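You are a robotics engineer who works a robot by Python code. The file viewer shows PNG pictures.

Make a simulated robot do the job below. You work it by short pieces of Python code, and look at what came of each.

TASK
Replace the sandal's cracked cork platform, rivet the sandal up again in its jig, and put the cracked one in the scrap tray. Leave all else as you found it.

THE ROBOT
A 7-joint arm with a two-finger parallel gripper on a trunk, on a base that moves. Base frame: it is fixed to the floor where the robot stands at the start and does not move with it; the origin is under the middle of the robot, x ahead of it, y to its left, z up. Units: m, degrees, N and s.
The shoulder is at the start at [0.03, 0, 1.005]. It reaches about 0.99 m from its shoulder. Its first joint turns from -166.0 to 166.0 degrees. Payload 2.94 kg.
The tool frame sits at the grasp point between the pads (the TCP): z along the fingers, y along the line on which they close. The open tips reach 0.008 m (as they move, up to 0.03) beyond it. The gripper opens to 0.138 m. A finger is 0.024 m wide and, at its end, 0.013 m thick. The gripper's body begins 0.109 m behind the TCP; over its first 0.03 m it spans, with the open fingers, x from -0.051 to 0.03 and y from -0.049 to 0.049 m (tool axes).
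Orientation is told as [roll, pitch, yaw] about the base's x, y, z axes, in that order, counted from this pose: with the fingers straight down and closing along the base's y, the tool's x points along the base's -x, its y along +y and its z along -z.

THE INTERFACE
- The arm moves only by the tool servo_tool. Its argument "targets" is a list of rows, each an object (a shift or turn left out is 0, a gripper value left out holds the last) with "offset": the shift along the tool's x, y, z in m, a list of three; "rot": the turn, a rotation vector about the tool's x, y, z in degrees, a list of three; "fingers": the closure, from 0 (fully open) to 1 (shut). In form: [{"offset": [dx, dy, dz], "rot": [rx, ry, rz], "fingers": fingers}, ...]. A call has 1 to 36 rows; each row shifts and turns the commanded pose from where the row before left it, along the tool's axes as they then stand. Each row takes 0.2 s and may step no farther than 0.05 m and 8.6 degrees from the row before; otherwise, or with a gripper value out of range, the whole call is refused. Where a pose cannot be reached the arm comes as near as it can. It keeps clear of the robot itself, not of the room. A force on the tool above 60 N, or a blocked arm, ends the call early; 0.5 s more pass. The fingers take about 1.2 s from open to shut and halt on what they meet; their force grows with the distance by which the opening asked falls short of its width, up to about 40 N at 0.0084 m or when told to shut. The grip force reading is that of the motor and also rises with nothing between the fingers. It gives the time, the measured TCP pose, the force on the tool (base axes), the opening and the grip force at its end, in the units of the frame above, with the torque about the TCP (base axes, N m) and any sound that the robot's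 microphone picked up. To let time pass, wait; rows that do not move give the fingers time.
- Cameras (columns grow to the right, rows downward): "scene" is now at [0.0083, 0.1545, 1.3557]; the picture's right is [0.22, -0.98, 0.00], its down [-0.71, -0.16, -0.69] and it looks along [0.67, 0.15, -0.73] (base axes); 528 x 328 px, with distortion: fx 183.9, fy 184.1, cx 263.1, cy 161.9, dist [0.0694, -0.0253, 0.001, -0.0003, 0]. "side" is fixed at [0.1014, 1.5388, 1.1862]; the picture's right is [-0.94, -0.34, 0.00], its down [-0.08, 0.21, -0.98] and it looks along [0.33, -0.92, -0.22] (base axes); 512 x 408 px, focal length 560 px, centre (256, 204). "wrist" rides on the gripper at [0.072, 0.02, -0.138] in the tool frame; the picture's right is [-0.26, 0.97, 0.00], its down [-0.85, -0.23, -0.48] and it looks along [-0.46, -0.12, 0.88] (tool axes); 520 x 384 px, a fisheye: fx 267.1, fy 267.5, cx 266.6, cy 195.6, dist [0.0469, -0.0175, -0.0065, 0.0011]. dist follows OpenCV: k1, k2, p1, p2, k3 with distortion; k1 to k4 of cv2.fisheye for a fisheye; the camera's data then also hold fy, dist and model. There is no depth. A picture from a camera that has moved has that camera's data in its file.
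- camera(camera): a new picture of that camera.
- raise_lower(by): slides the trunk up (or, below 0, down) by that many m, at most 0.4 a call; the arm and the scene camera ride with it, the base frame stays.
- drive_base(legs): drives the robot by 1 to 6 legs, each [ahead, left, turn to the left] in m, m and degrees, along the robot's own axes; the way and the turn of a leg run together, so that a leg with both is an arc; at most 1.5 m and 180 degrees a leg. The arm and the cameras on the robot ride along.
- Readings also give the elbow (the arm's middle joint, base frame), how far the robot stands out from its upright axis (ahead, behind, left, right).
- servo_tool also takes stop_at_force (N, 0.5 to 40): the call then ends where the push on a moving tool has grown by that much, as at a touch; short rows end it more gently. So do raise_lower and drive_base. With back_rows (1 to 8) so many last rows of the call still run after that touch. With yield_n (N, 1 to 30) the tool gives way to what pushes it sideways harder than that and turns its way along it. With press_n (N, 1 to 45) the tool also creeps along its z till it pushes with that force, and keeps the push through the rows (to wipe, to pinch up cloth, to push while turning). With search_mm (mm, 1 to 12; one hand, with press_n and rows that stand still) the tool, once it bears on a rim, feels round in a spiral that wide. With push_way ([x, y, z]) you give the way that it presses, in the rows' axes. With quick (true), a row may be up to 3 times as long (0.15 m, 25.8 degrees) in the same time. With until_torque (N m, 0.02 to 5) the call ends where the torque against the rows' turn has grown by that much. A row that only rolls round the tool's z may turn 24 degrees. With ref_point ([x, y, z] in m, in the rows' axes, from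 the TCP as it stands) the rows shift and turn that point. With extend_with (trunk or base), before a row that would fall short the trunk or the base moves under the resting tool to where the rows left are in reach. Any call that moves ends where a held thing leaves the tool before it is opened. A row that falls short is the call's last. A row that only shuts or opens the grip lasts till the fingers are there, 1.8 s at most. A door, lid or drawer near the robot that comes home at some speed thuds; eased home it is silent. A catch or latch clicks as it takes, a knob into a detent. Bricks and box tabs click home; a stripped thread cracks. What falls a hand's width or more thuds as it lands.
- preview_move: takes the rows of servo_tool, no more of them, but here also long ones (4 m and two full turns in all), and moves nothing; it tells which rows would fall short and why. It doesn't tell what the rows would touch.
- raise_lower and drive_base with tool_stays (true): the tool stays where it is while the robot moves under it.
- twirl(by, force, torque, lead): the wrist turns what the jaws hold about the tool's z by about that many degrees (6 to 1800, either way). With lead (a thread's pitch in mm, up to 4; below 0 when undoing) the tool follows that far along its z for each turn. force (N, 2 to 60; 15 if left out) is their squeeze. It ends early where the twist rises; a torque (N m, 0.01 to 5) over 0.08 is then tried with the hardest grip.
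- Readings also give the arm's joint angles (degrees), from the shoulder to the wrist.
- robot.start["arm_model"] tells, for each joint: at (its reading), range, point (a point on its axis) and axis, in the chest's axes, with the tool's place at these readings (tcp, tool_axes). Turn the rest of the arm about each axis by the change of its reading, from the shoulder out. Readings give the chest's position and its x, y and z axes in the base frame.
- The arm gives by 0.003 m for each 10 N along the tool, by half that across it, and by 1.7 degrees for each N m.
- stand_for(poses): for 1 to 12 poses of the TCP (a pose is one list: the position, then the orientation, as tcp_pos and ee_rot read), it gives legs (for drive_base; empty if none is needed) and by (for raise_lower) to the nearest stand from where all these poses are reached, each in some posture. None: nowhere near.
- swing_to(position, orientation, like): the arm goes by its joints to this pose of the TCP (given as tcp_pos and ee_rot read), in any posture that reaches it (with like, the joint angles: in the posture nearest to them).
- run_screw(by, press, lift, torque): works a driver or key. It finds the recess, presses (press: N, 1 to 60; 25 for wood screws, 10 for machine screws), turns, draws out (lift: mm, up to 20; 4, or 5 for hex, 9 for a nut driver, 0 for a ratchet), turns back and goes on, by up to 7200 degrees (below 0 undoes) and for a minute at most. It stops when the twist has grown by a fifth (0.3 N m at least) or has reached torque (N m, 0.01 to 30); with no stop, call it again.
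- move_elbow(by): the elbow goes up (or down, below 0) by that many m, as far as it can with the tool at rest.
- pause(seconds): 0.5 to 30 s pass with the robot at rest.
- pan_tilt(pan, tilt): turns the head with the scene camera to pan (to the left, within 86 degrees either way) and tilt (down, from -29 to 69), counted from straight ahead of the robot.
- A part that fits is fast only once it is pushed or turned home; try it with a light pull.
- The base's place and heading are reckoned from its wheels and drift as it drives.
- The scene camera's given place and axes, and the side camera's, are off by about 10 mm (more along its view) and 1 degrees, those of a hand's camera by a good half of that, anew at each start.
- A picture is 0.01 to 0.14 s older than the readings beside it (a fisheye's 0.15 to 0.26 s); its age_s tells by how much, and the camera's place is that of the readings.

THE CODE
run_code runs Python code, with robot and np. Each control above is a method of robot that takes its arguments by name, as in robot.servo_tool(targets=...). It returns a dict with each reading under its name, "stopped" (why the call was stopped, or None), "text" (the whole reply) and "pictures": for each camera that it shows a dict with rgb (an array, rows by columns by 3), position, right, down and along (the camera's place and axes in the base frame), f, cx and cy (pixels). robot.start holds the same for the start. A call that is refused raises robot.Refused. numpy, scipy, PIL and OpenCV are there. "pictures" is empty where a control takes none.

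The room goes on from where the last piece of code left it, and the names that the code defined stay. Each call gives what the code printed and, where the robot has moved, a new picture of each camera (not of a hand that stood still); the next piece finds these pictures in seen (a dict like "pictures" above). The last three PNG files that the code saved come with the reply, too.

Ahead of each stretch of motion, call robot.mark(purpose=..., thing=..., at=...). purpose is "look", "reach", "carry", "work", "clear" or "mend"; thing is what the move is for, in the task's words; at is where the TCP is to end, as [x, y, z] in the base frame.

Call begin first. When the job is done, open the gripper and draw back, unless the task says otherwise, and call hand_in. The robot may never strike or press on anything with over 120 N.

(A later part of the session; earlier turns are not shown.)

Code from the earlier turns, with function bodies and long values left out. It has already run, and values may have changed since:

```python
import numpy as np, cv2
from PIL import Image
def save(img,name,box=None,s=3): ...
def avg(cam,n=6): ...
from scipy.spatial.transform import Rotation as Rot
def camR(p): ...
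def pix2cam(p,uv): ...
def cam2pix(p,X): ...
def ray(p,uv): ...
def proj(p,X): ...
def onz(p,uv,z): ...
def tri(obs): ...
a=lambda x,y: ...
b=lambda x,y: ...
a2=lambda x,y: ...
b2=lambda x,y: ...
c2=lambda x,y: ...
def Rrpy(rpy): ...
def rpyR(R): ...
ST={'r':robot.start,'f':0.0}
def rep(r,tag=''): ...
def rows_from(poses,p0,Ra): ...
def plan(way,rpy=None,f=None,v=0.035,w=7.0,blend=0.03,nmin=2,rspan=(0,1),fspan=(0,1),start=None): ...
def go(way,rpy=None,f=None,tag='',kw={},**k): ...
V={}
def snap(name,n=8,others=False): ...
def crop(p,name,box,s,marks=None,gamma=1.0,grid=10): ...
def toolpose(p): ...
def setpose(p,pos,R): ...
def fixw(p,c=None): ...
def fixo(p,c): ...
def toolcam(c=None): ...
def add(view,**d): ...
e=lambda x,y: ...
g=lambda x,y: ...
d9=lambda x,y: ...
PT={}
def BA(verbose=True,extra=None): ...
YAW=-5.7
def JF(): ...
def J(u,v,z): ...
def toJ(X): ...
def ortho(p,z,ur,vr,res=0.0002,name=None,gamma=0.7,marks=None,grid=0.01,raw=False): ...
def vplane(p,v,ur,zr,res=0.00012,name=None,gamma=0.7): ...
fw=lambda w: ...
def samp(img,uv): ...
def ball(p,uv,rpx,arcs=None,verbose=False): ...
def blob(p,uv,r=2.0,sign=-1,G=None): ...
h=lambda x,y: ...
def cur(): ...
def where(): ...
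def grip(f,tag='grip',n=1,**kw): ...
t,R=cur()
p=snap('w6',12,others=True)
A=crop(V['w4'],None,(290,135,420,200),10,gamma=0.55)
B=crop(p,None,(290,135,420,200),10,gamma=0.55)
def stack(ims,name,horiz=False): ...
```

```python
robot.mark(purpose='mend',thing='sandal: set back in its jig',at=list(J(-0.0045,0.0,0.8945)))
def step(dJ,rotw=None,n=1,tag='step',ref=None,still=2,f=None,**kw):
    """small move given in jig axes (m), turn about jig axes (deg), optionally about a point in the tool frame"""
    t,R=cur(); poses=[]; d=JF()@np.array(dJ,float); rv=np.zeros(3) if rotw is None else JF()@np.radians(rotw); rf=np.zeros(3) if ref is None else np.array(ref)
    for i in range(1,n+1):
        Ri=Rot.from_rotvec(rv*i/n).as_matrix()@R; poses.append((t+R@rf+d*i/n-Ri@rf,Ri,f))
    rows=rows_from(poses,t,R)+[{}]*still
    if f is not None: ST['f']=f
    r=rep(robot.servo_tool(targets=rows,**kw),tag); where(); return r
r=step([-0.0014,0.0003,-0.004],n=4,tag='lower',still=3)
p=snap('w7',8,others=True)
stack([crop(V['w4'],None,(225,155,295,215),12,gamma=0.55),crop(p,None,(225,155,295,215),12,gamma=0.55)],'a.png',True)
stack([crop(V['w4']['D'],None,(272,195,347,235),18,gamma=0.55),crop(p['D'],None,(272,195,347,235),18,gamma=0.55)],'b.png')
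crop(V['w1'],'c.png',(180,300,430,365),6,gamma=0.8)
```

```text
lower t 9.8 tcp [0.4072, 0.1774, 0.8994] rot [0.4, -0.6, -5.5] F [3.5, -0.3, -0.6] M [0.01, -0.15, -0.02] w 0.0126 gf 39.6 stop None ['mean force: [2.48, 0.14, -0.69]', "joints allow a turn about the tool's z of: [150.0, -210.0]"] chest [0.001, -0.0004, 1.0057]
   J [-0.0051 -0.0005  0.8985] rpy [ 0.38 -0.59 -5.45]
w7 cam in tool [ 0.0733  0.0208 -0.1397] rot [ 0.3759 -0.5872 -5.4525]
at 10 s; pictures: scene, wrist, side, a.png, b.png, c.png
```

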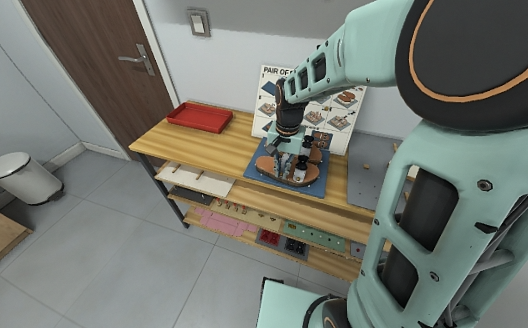

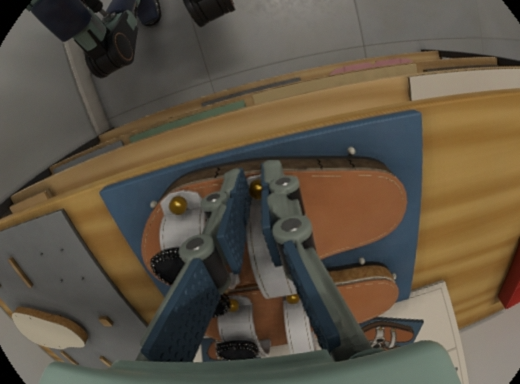

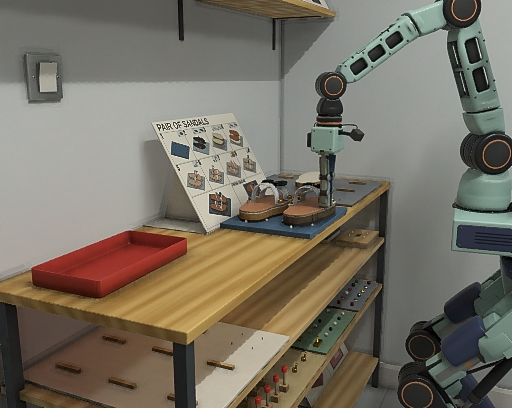

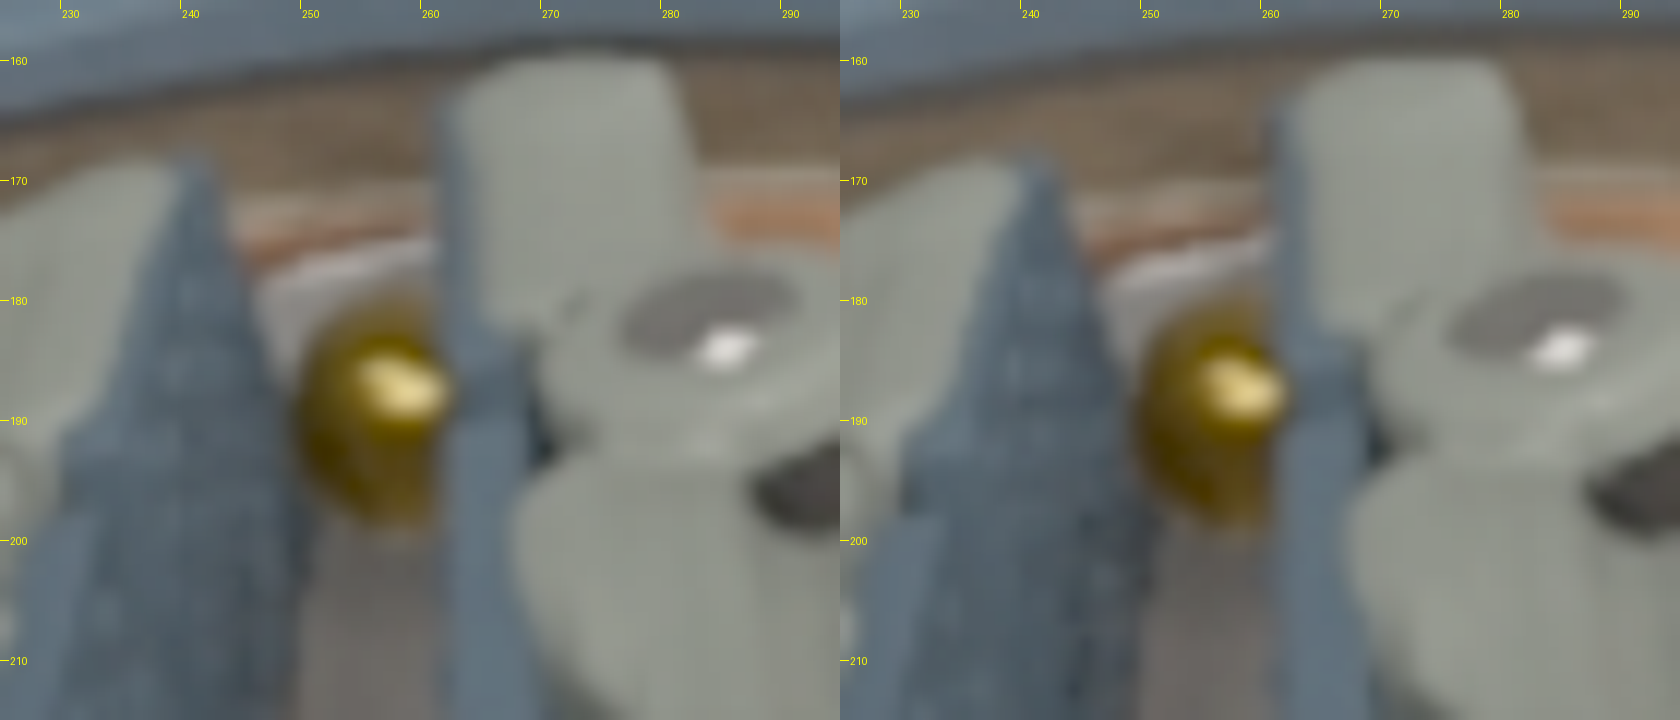

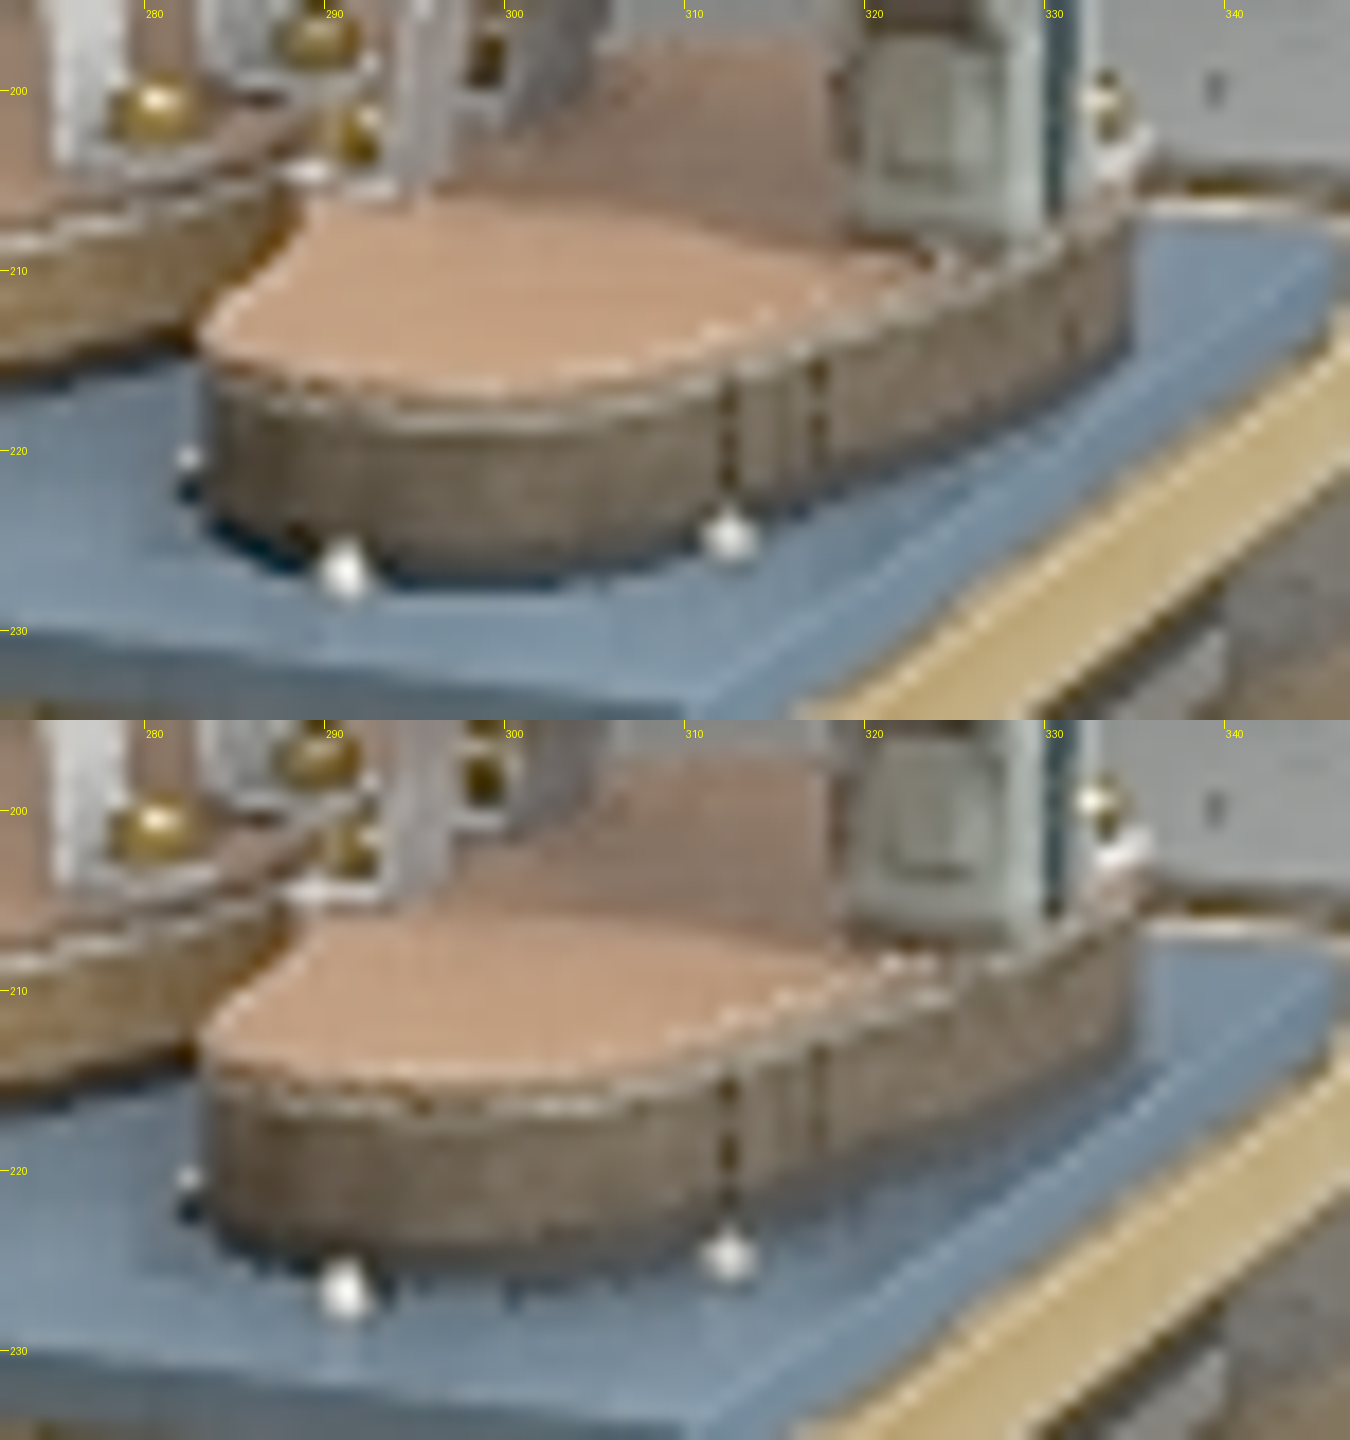

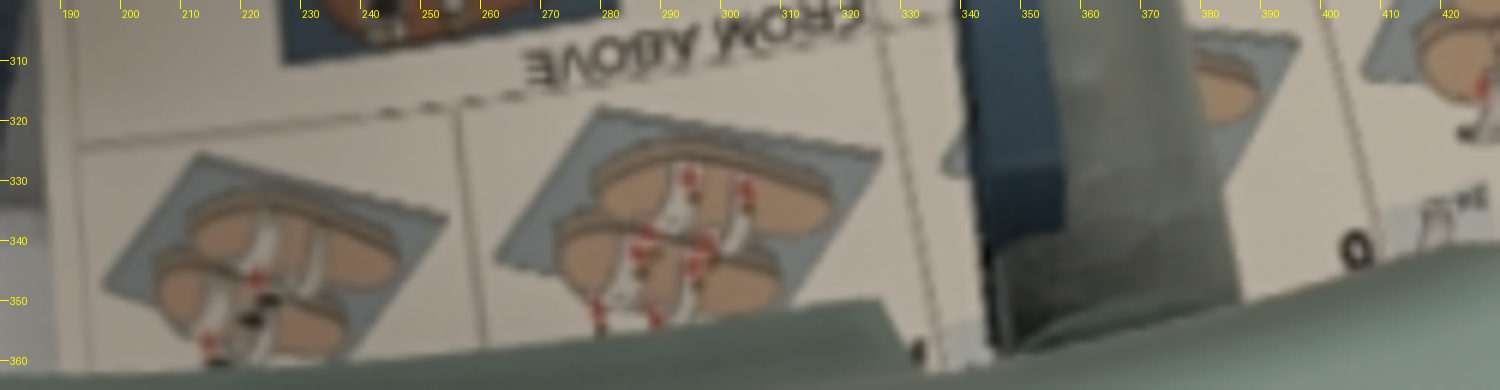

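```python
r=step([0.0008,0.0003,-0.0048],n=4,tag='seat',still=3)
p=snap('w8',6,others=True)
t,R=cur(); BT=R.T@(J(0.0006,0.0004,0.8685)-t); print('ball in tool',BT)
stack([crop(V['w4']['D'],None,(272,195,347,235),18,gamma=0.55),crop(p['D'],None,(272,195,347,235),18,gamma=0.55)],'b.png')
q=fixw(p); c,rr=ball(q,proj(q,PT['R2'])[0],9,verbose=True); print(toJ(onz(q,c,0.8685)))
```

```text
seat t 11.3 tcp [0.4063, 0.1768, 0.8966] rot [0.1, -0.5, -5.5] F [0.8, -1.6, 4.9] M [-0.08, -0.07, -0.05] w 0.0133 gf 39.9 stop None ['mean force: [0.74, -1.19, 5.1]', "joints allow a turn about the tool's z of: [150.0, -260.0]"] chest [0.0006, -0.0006, 1.0057]
   J [-0.0048  0.0003  0.8947] rpy [ 0.16 -0.54 -5.5 ]
w8 cam in tool [ 0.0733  0.0208 -0.1397] rot [ 0.1597 -0.5396 -5.5009]
ball in tool [-0.0052  0.0001  0.0263]
ball [178.1549 205.6741] 9.152903938477788 60 0.13660945690227333
[[-0.0012 -0.06    0.8685]]
at 11 s; pictures: scene, wrist, side, b.png
```

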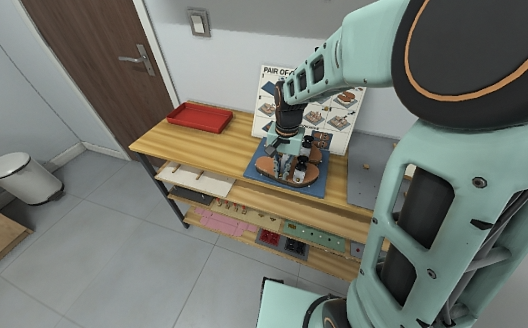

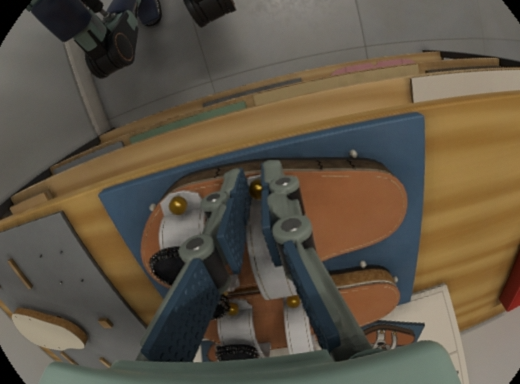

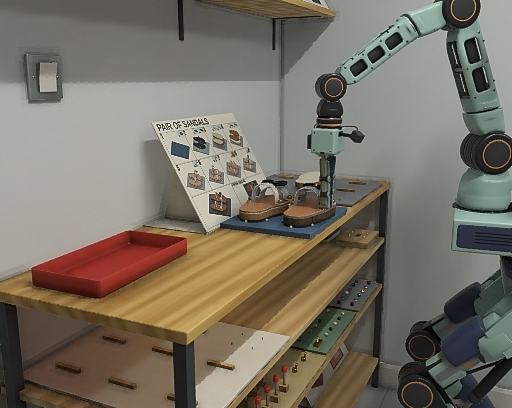

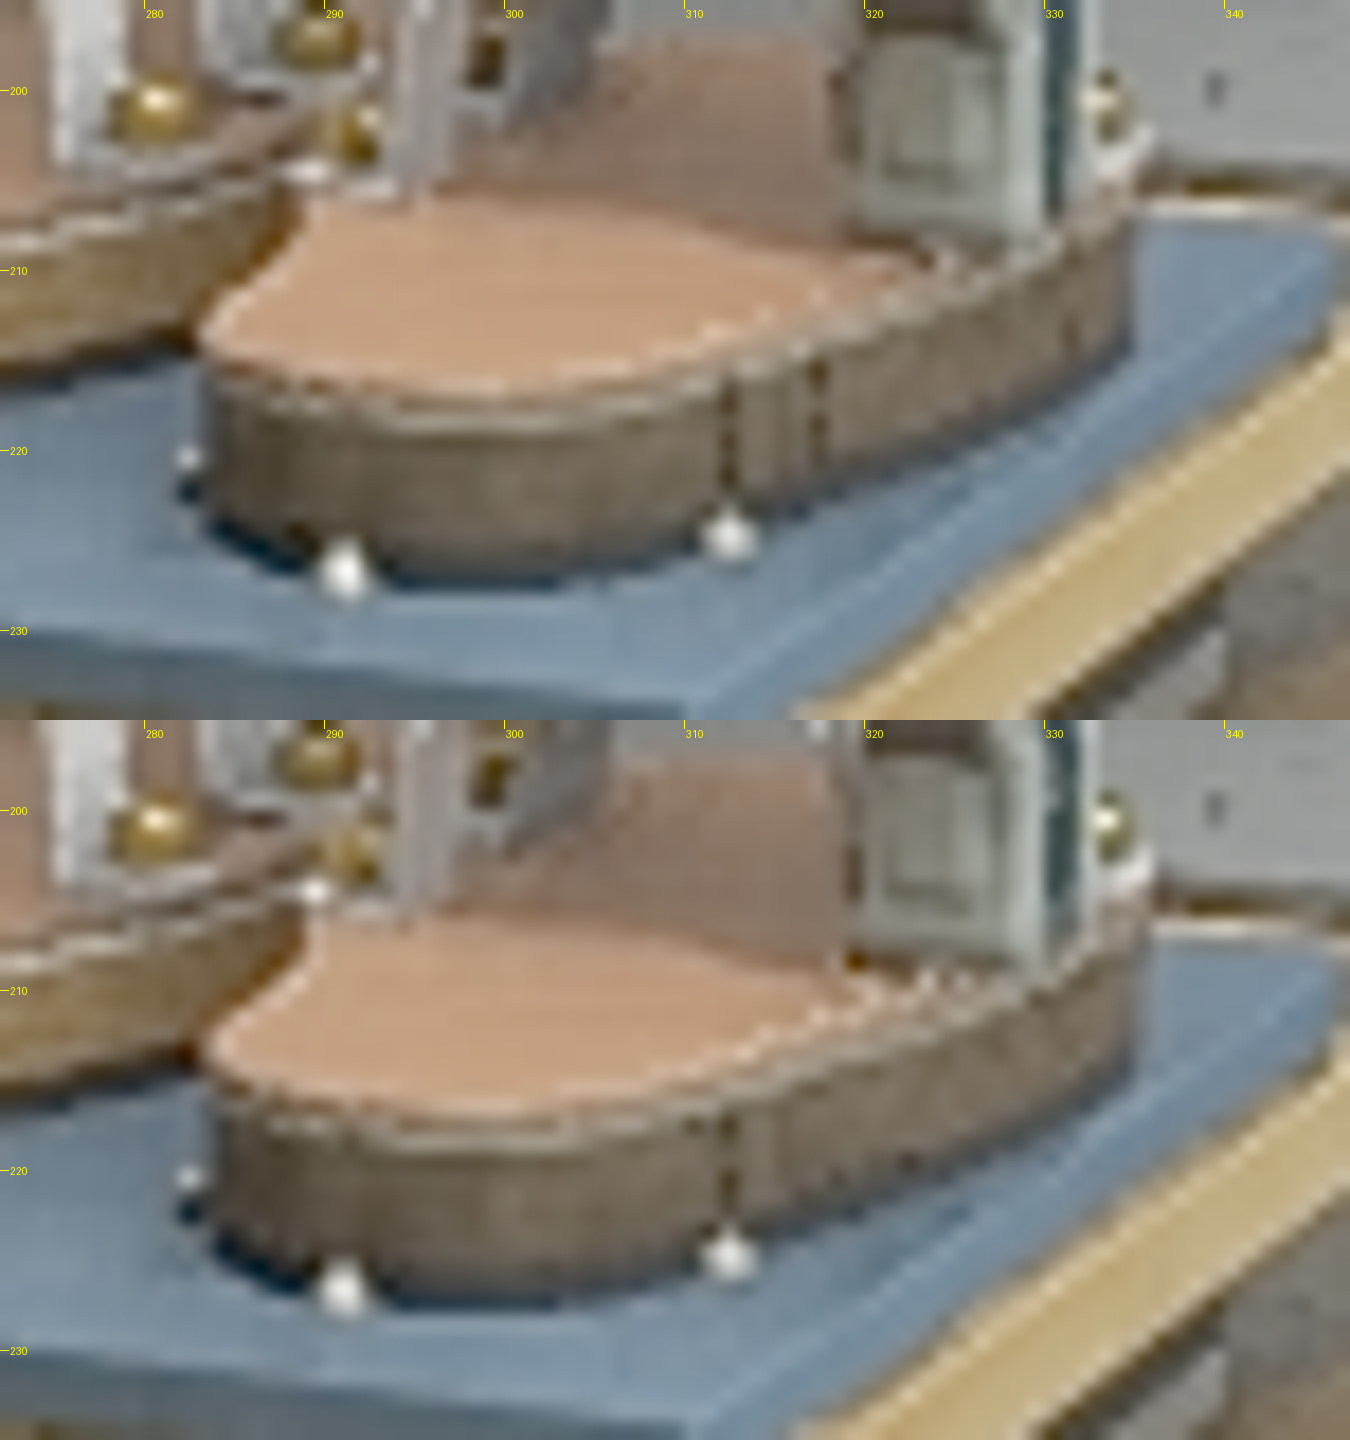

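```python
robot.mark(purpose='work',thing='rivet (narrow strap, near side): loosen',at=list(J(-0.0048,0.0,0.895)))
r=step([0,-0.0002,0.0008],rotw=[0,0,8],n=6,ref=BT,tag='twist',still=3,until_torque=0.3)
p=snap('w9',6,others=True)
q=fixw(p); c,rr=ball(q,proj(q,PT['R2'])[0],9,verbose=True); print(toJ(onz(q,c,0.8685)))
stack([ortho(fixw(V['w8']),0.860,(-0.03,0.11),(-0.14,0.13),0.0002),ortho(q,0.860,(-0.03,0.11),(-0.14,0.13),0.0002)],'a.png')
```

```text
twist t 13.2 tcp [0.4053, 0.1764, 0.8958] rot [0.2, -0.5, 2.5] F [0.5, -0.7, 3.1] M [-0.04, -0.04, -0.04] w 0.0129 gf 39.6 stop None ['mean force: [0.77, -0.28, 3.41]', "joints allow a turn about the tool's z of: [160.0, -250.0]"] chest [0.0007, -0.0005, 1.0057]
   J [-0.0055 -0.0015  0.8953] rpy [ 0.14 -0.54  2.41]
w9 cam in tool [ 0.0733  0.0208 -0.1397] rot [ 0.1378 -0.5428  2.4066]
ball [174.6389 195.5641] 9.327081788965087 60 0.12224188010881587
[[-0.0017 -0.0613  0.8685]]
at 13 s; pictures: scene, wrist, side, a.png
```

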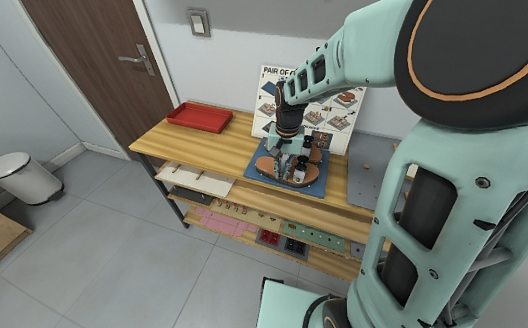

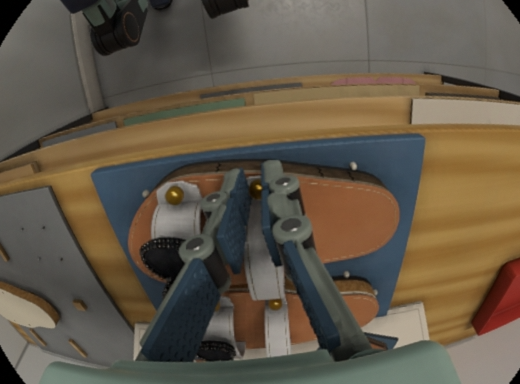

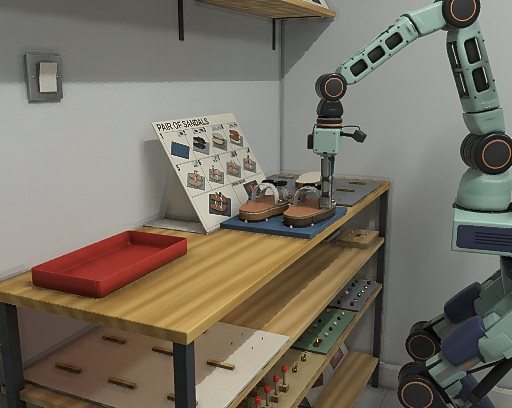

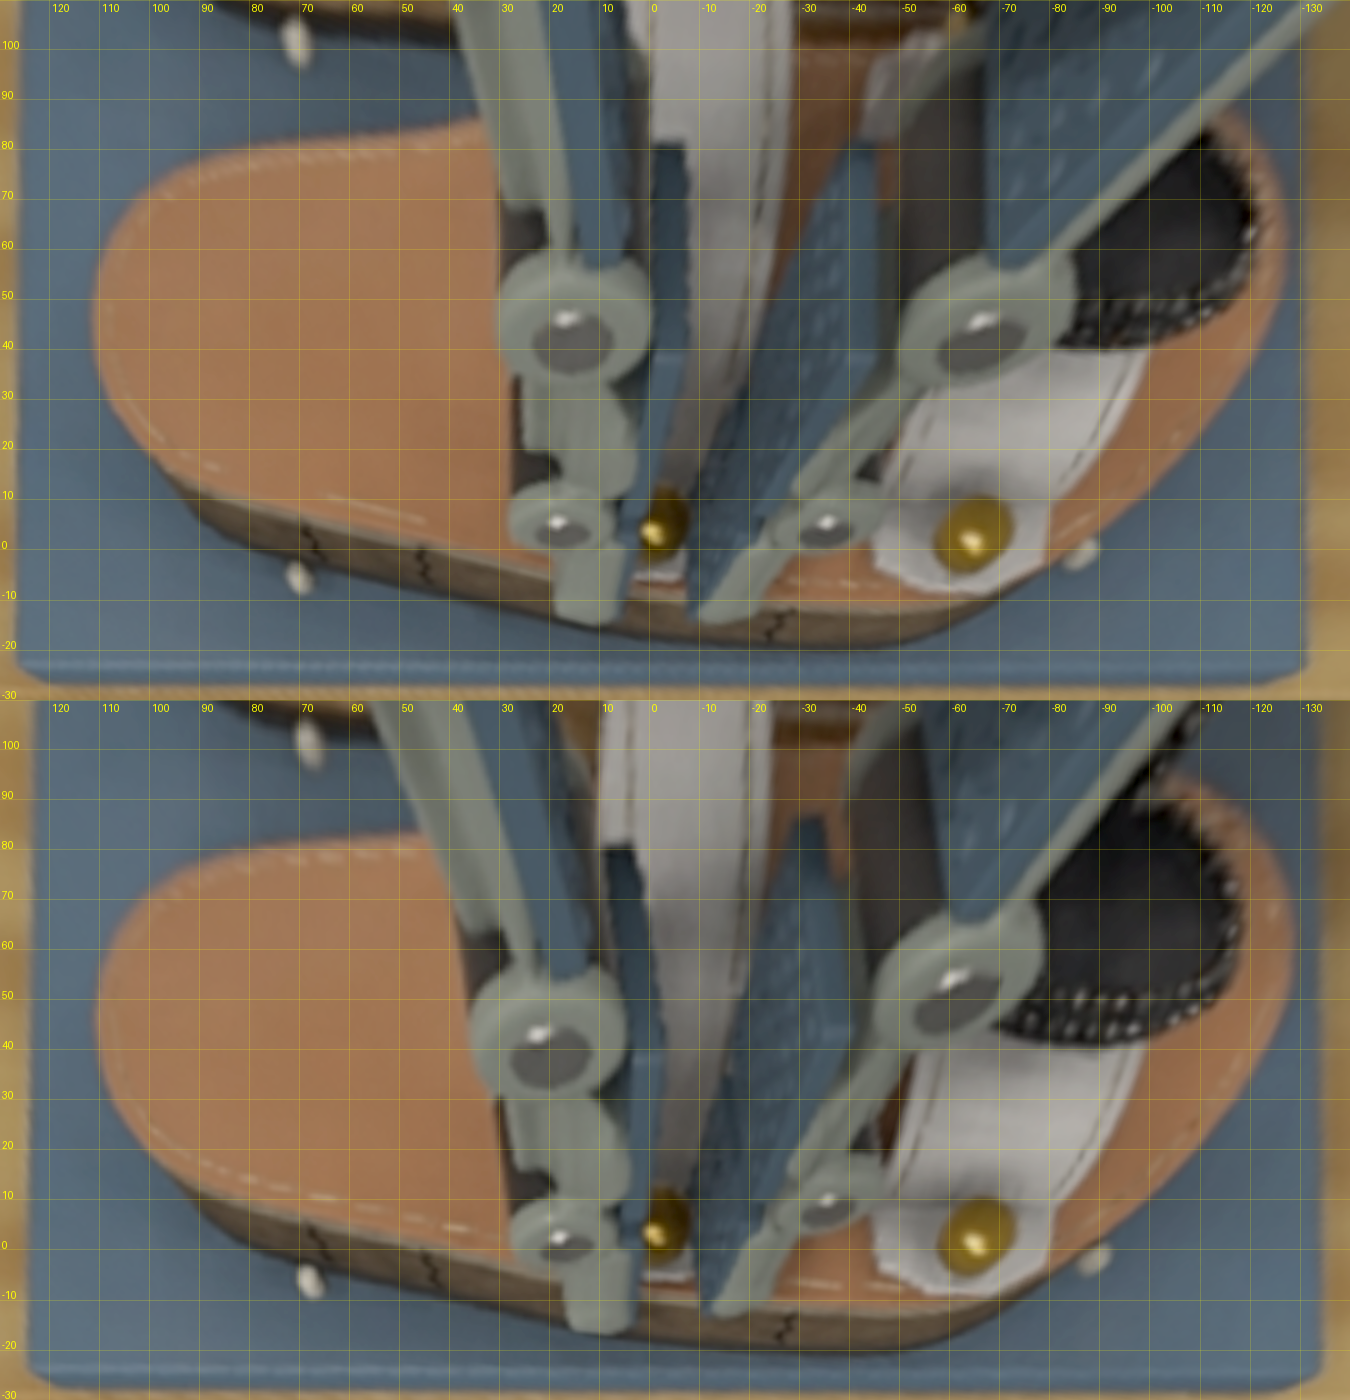

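```python
r=step([-0.0005,0.0008,0.004],rotw=[0,0,-16],n=8,ref=BT,tag='twistpull',still=3,until_torque=0.3)
p=snap('w10',6,others=True)
q=fixw(p); c,rr=ball(q,proj(q,PT['R2'])[0],9,verbose=True); print(toJ(onz(q,c,0.8685)))
stack([crop(V['w4'],None,(225,155,295,215),12,gamma=0.55),crop(p,None,(225,155,295,215),12,gamma=0.55)],'a.png',True)
stack([crop(V['w4']['D'],None,(272,195,347,235),18,gamma=0.55),crop(p['D'],None,(272,195,347,235),18,gamma=0.55)],'b.png')
```

```text
twistpull t 15.5 tcp [0.4057, 0.1785, 0.8978] rot [0.2, -0.3, -13.4] F [0.1, 0.3, -2.6] M [-0.01, 0.04, 0.0] w 0.0129 gf 39.8 stop None ['mean force: [0.34, -0.31, -2.42]', "joints allow a turn about the tool's z of: [140.0, -220.0]"] chest [0.0009, -0.0003, 1.0057]
   J [-0.0059  0.001   0.8969] rpy [  0.2   -0.14 -13.38]
w10 cam in tool [ 0.0733  0.0208 -0.1397] rot [  0.204   -0.144  -13.3771]
ball [182.6612 214.1698] 9.042417626146081 60 0.19310061017764646
[[-0.0022 -0.061   0.8685]]
at 16 s; pictures: scene, wrist, side, a.png, b.png
```

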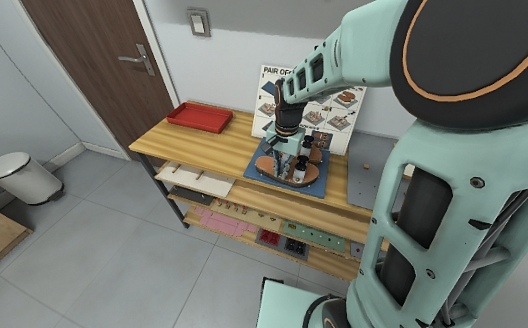

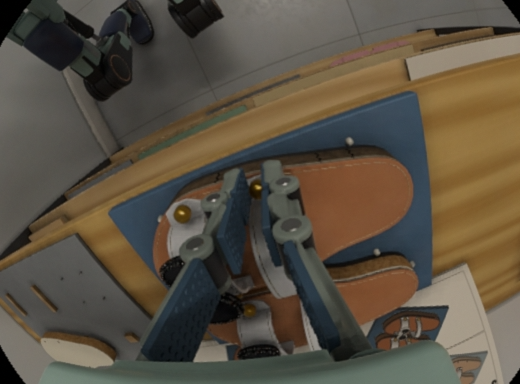

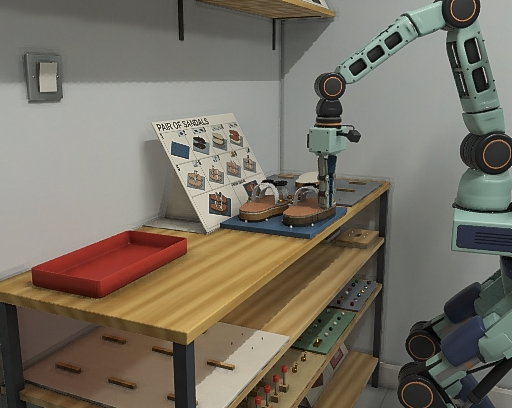

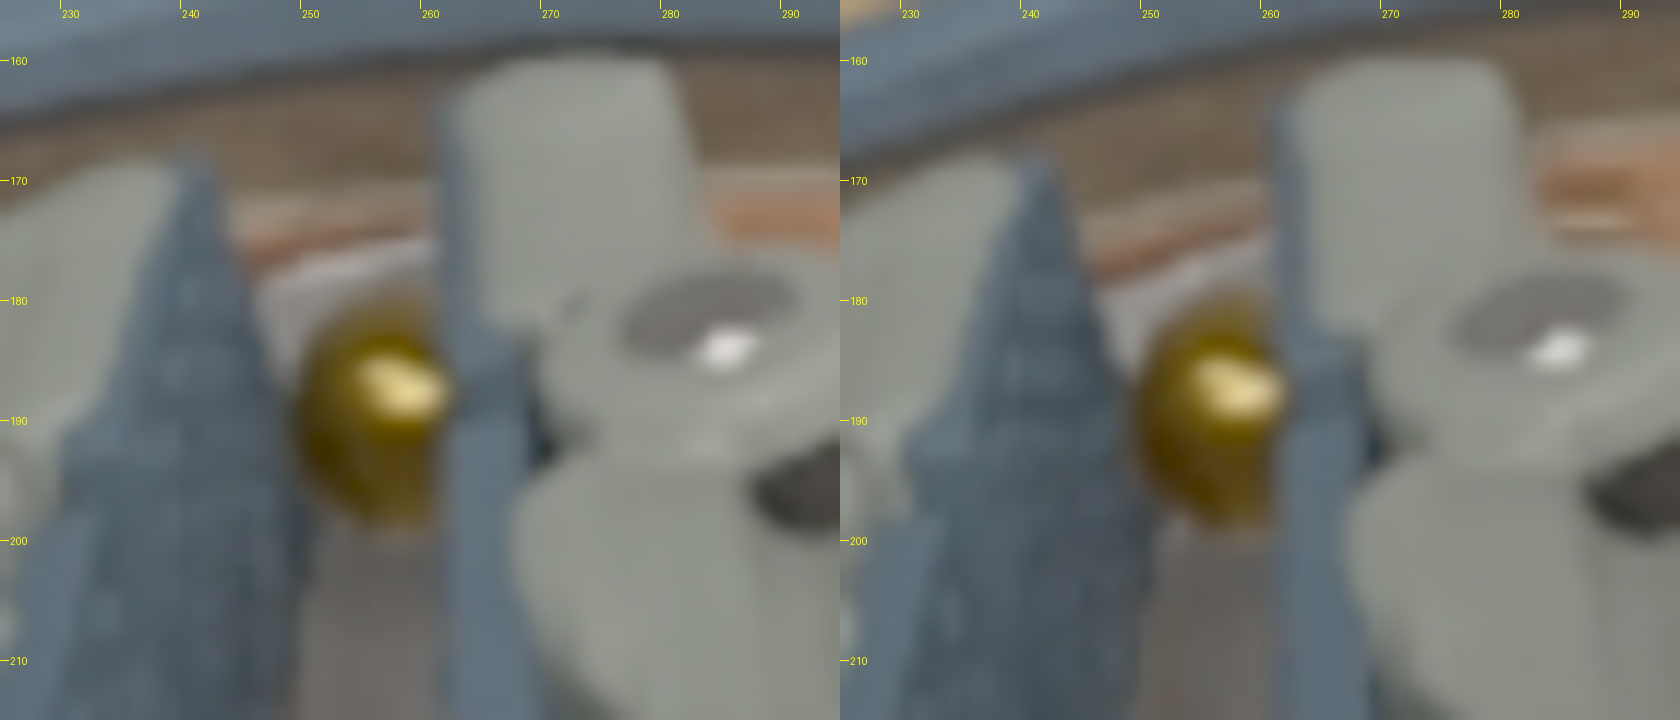

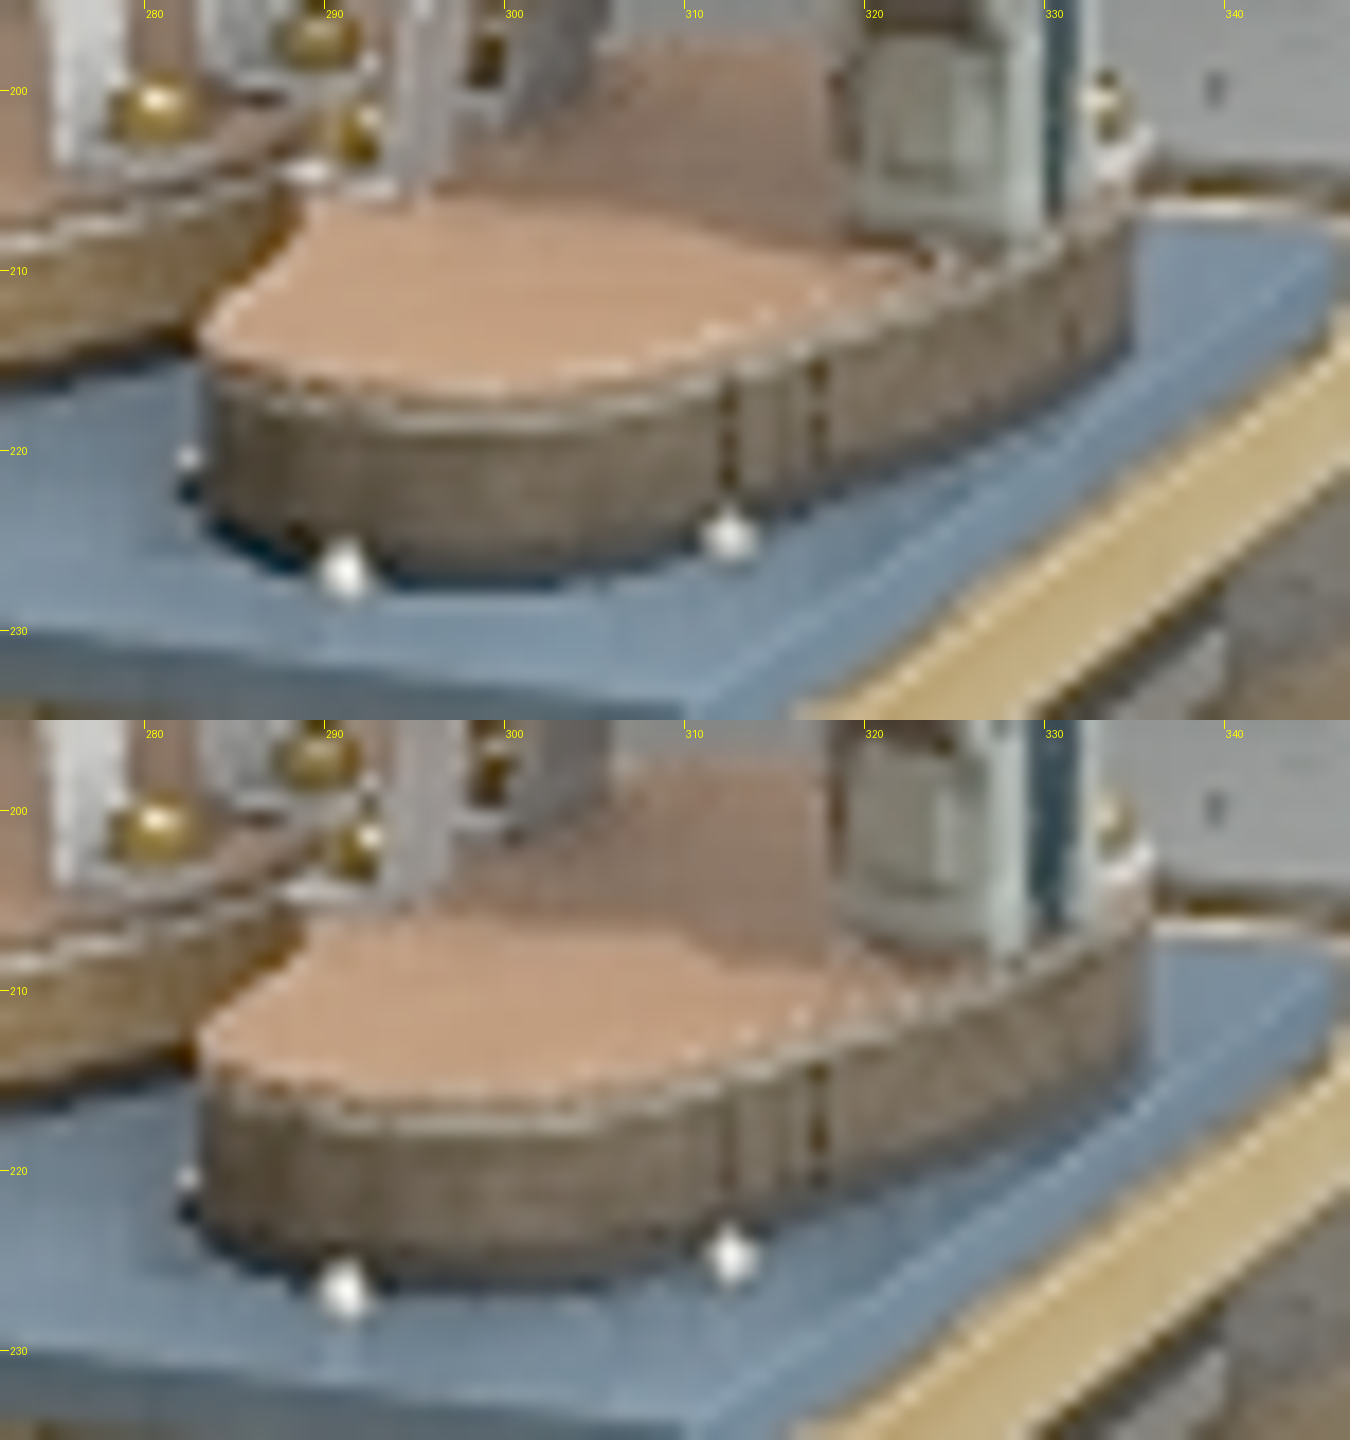

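```python
robot.mark(purpose='work',thing='rivet (narrow strap, near side): lever out',at=list(J(-0.012,0.0,0.894)))
def state(name,ref='w4',side=True):
    p=snap(name,6,others=True); t,R=toolpose(p); print('   ball J',toJ(t+R@BT))
    stack([crop(V[ref],None,(215,150,305,220),9,gamma=0.55),crop(p,None,(215,150,305,220),9,gamma=0.55)],'a.png',True)
    if side: stack([crop(V['w4']['D'],None,(272,185,352,235),14,gamma=0.55),crop(p['D'],None,(272,185,352,235),14,gamma=0.55)],'b.png')
    return p
t,R=cur(); rv=JF().T@Rot.from_matrix(Rrpy([0,-13,YAW])@R.T).as_rotvec(degrees=True); print(rv)
r=step([0.0008,0,-0.003],rotw=rv,n=6,ref=BT,tag='lean13',still=3)
p=state('w11')
```

```text
[ -1.0641 -12.823    7.6214]
lean13 t 17.4 tcp [0.4002, 0.1795, 0.8952] rot [0.1, -13.0, -5.7] F [0.8, -0.6, 0.5] M [-0.01, 0.12, -0.05] w 0.0129 gf 40.0 stop None ['mean force: [-0.18, -1.46, -0.84]', "joints allow a turn about the tool's z of: [130.0, -220.0]"] chest [0.0008, -0.0004, 1.0057]
   J [-0.0093  0.0011  0.8924] rpy [  0.06 -12.97  -5.61]
w11 cam in tool [ 0.0733  0.0208 -0.1397] rot [  0.0598 -12.9666  -5.6067]
   ball J [0.0017 0.0012 0.8679]
at 17 s; pictures: scene, wrist, side, a.png, b.png
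```

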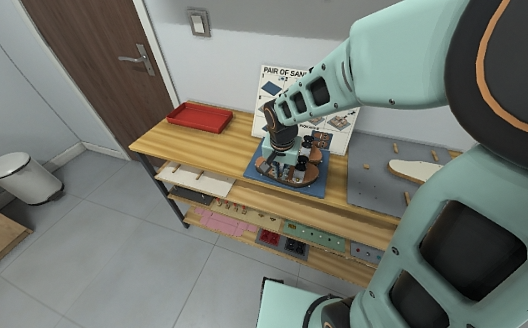

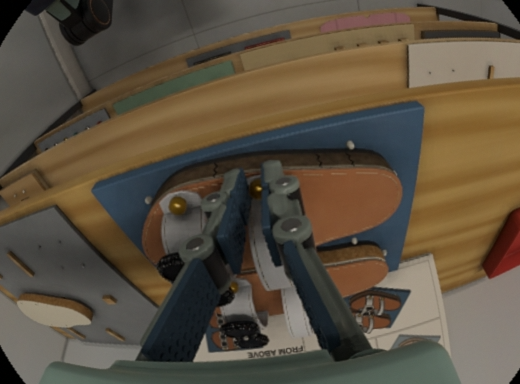

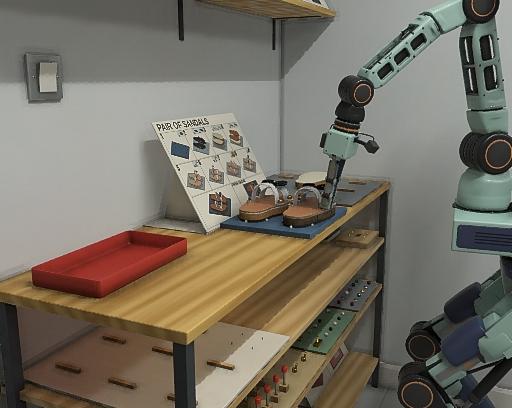

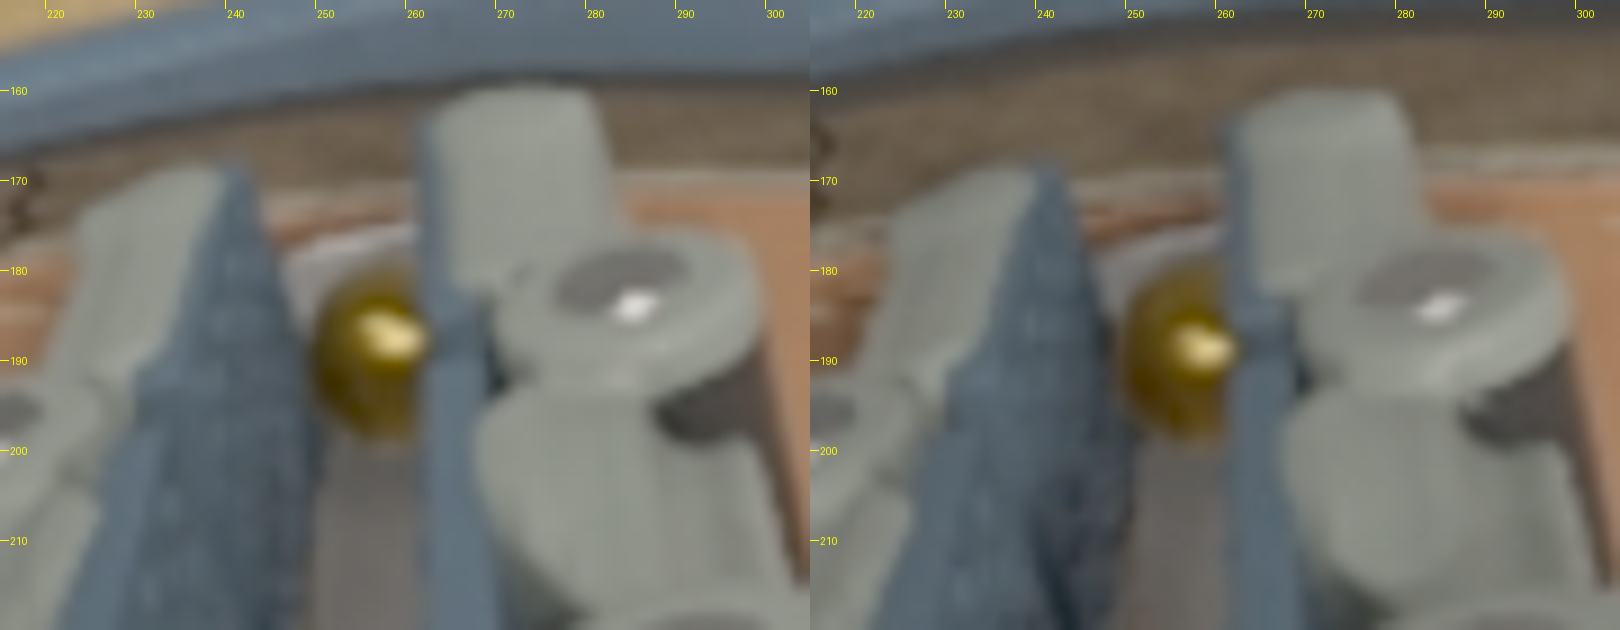

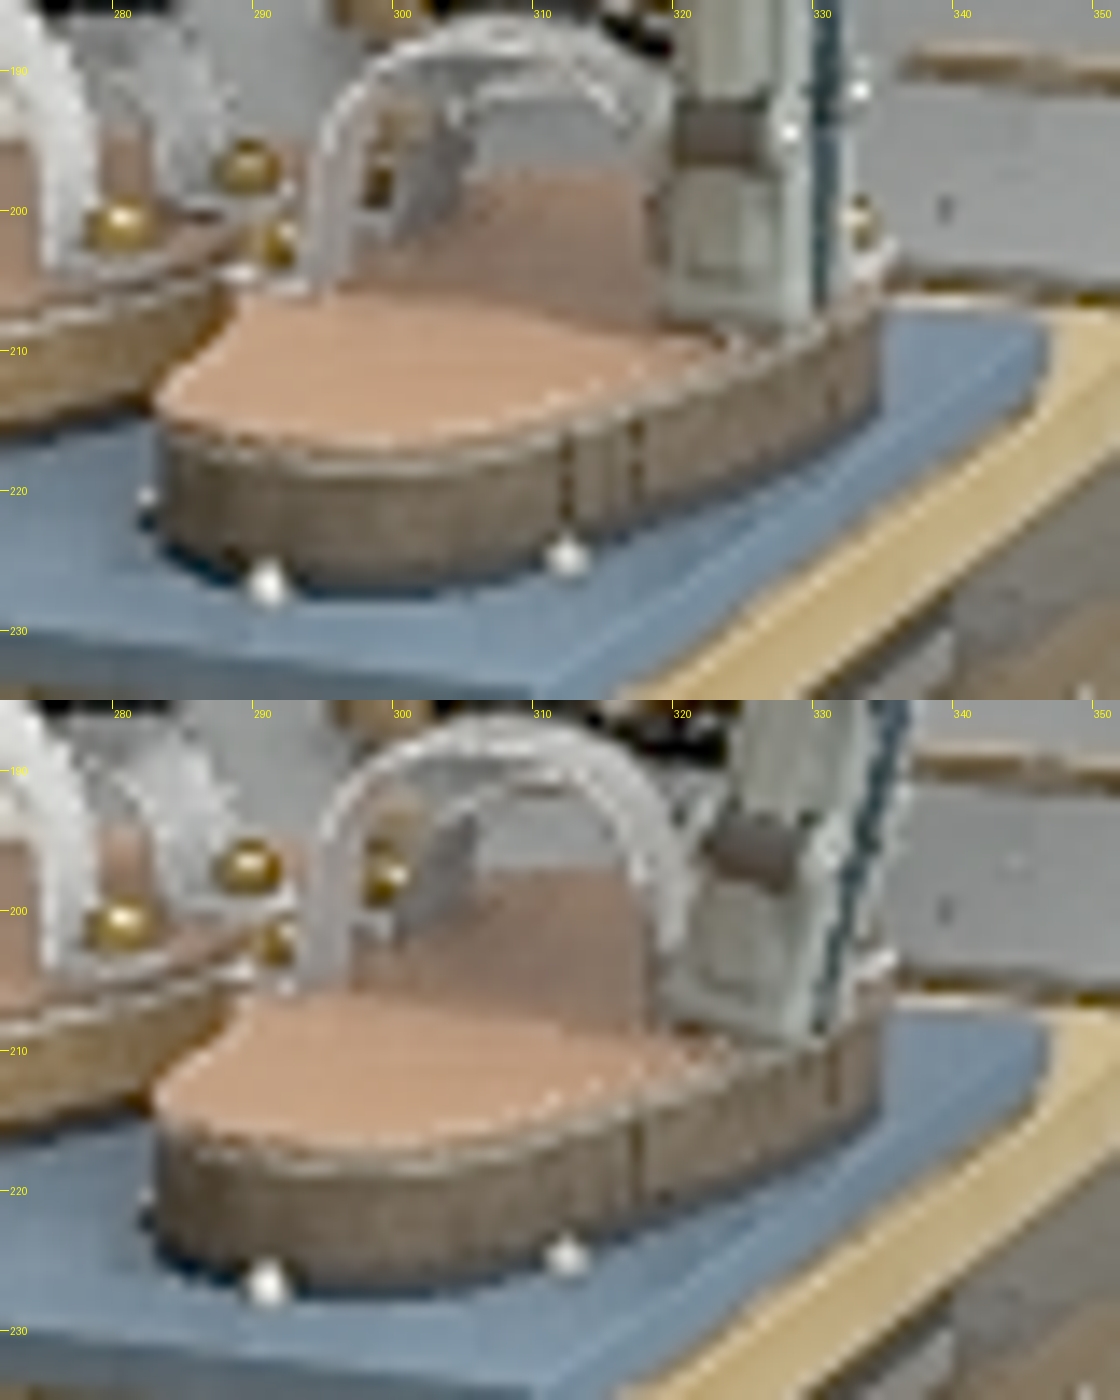

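```python
r=step([0.0,-0.0005,0.0],rotw=[0,-9,0],n=5,ref=BT,tag='lean22',still=3)
p=state('w12')
```

```text
lean22 t 19.1 tcp [0.3964, 0.179, 0.8931] rot [-0.1, -22.4, -5.6] F [-0.8, -1.6, 4.9] M [-0.05, 0.02, -0.03] w 0.0129 gf 39.9 stop None ['mean force: [-1.37, -0.66, 4.18]', "joints allow a turn about the tool's z of: [110.0, -230.0]", 'heard: pop'] chest [0.0005, -0.0005, 1.0057]
   J [-0.0127  0.0009  0.8924] rpy [ -0.04 -22.39  -5.64]
w12 cam in tool [ 0.0733  0.0208 -0.1397] rot [ -0.0449 -22.3892  -5.6432]
   ball J [0.0021 0.001  0.87  ]
at 19 s; pictures: scene, wrist, side, a.png, b.png
```

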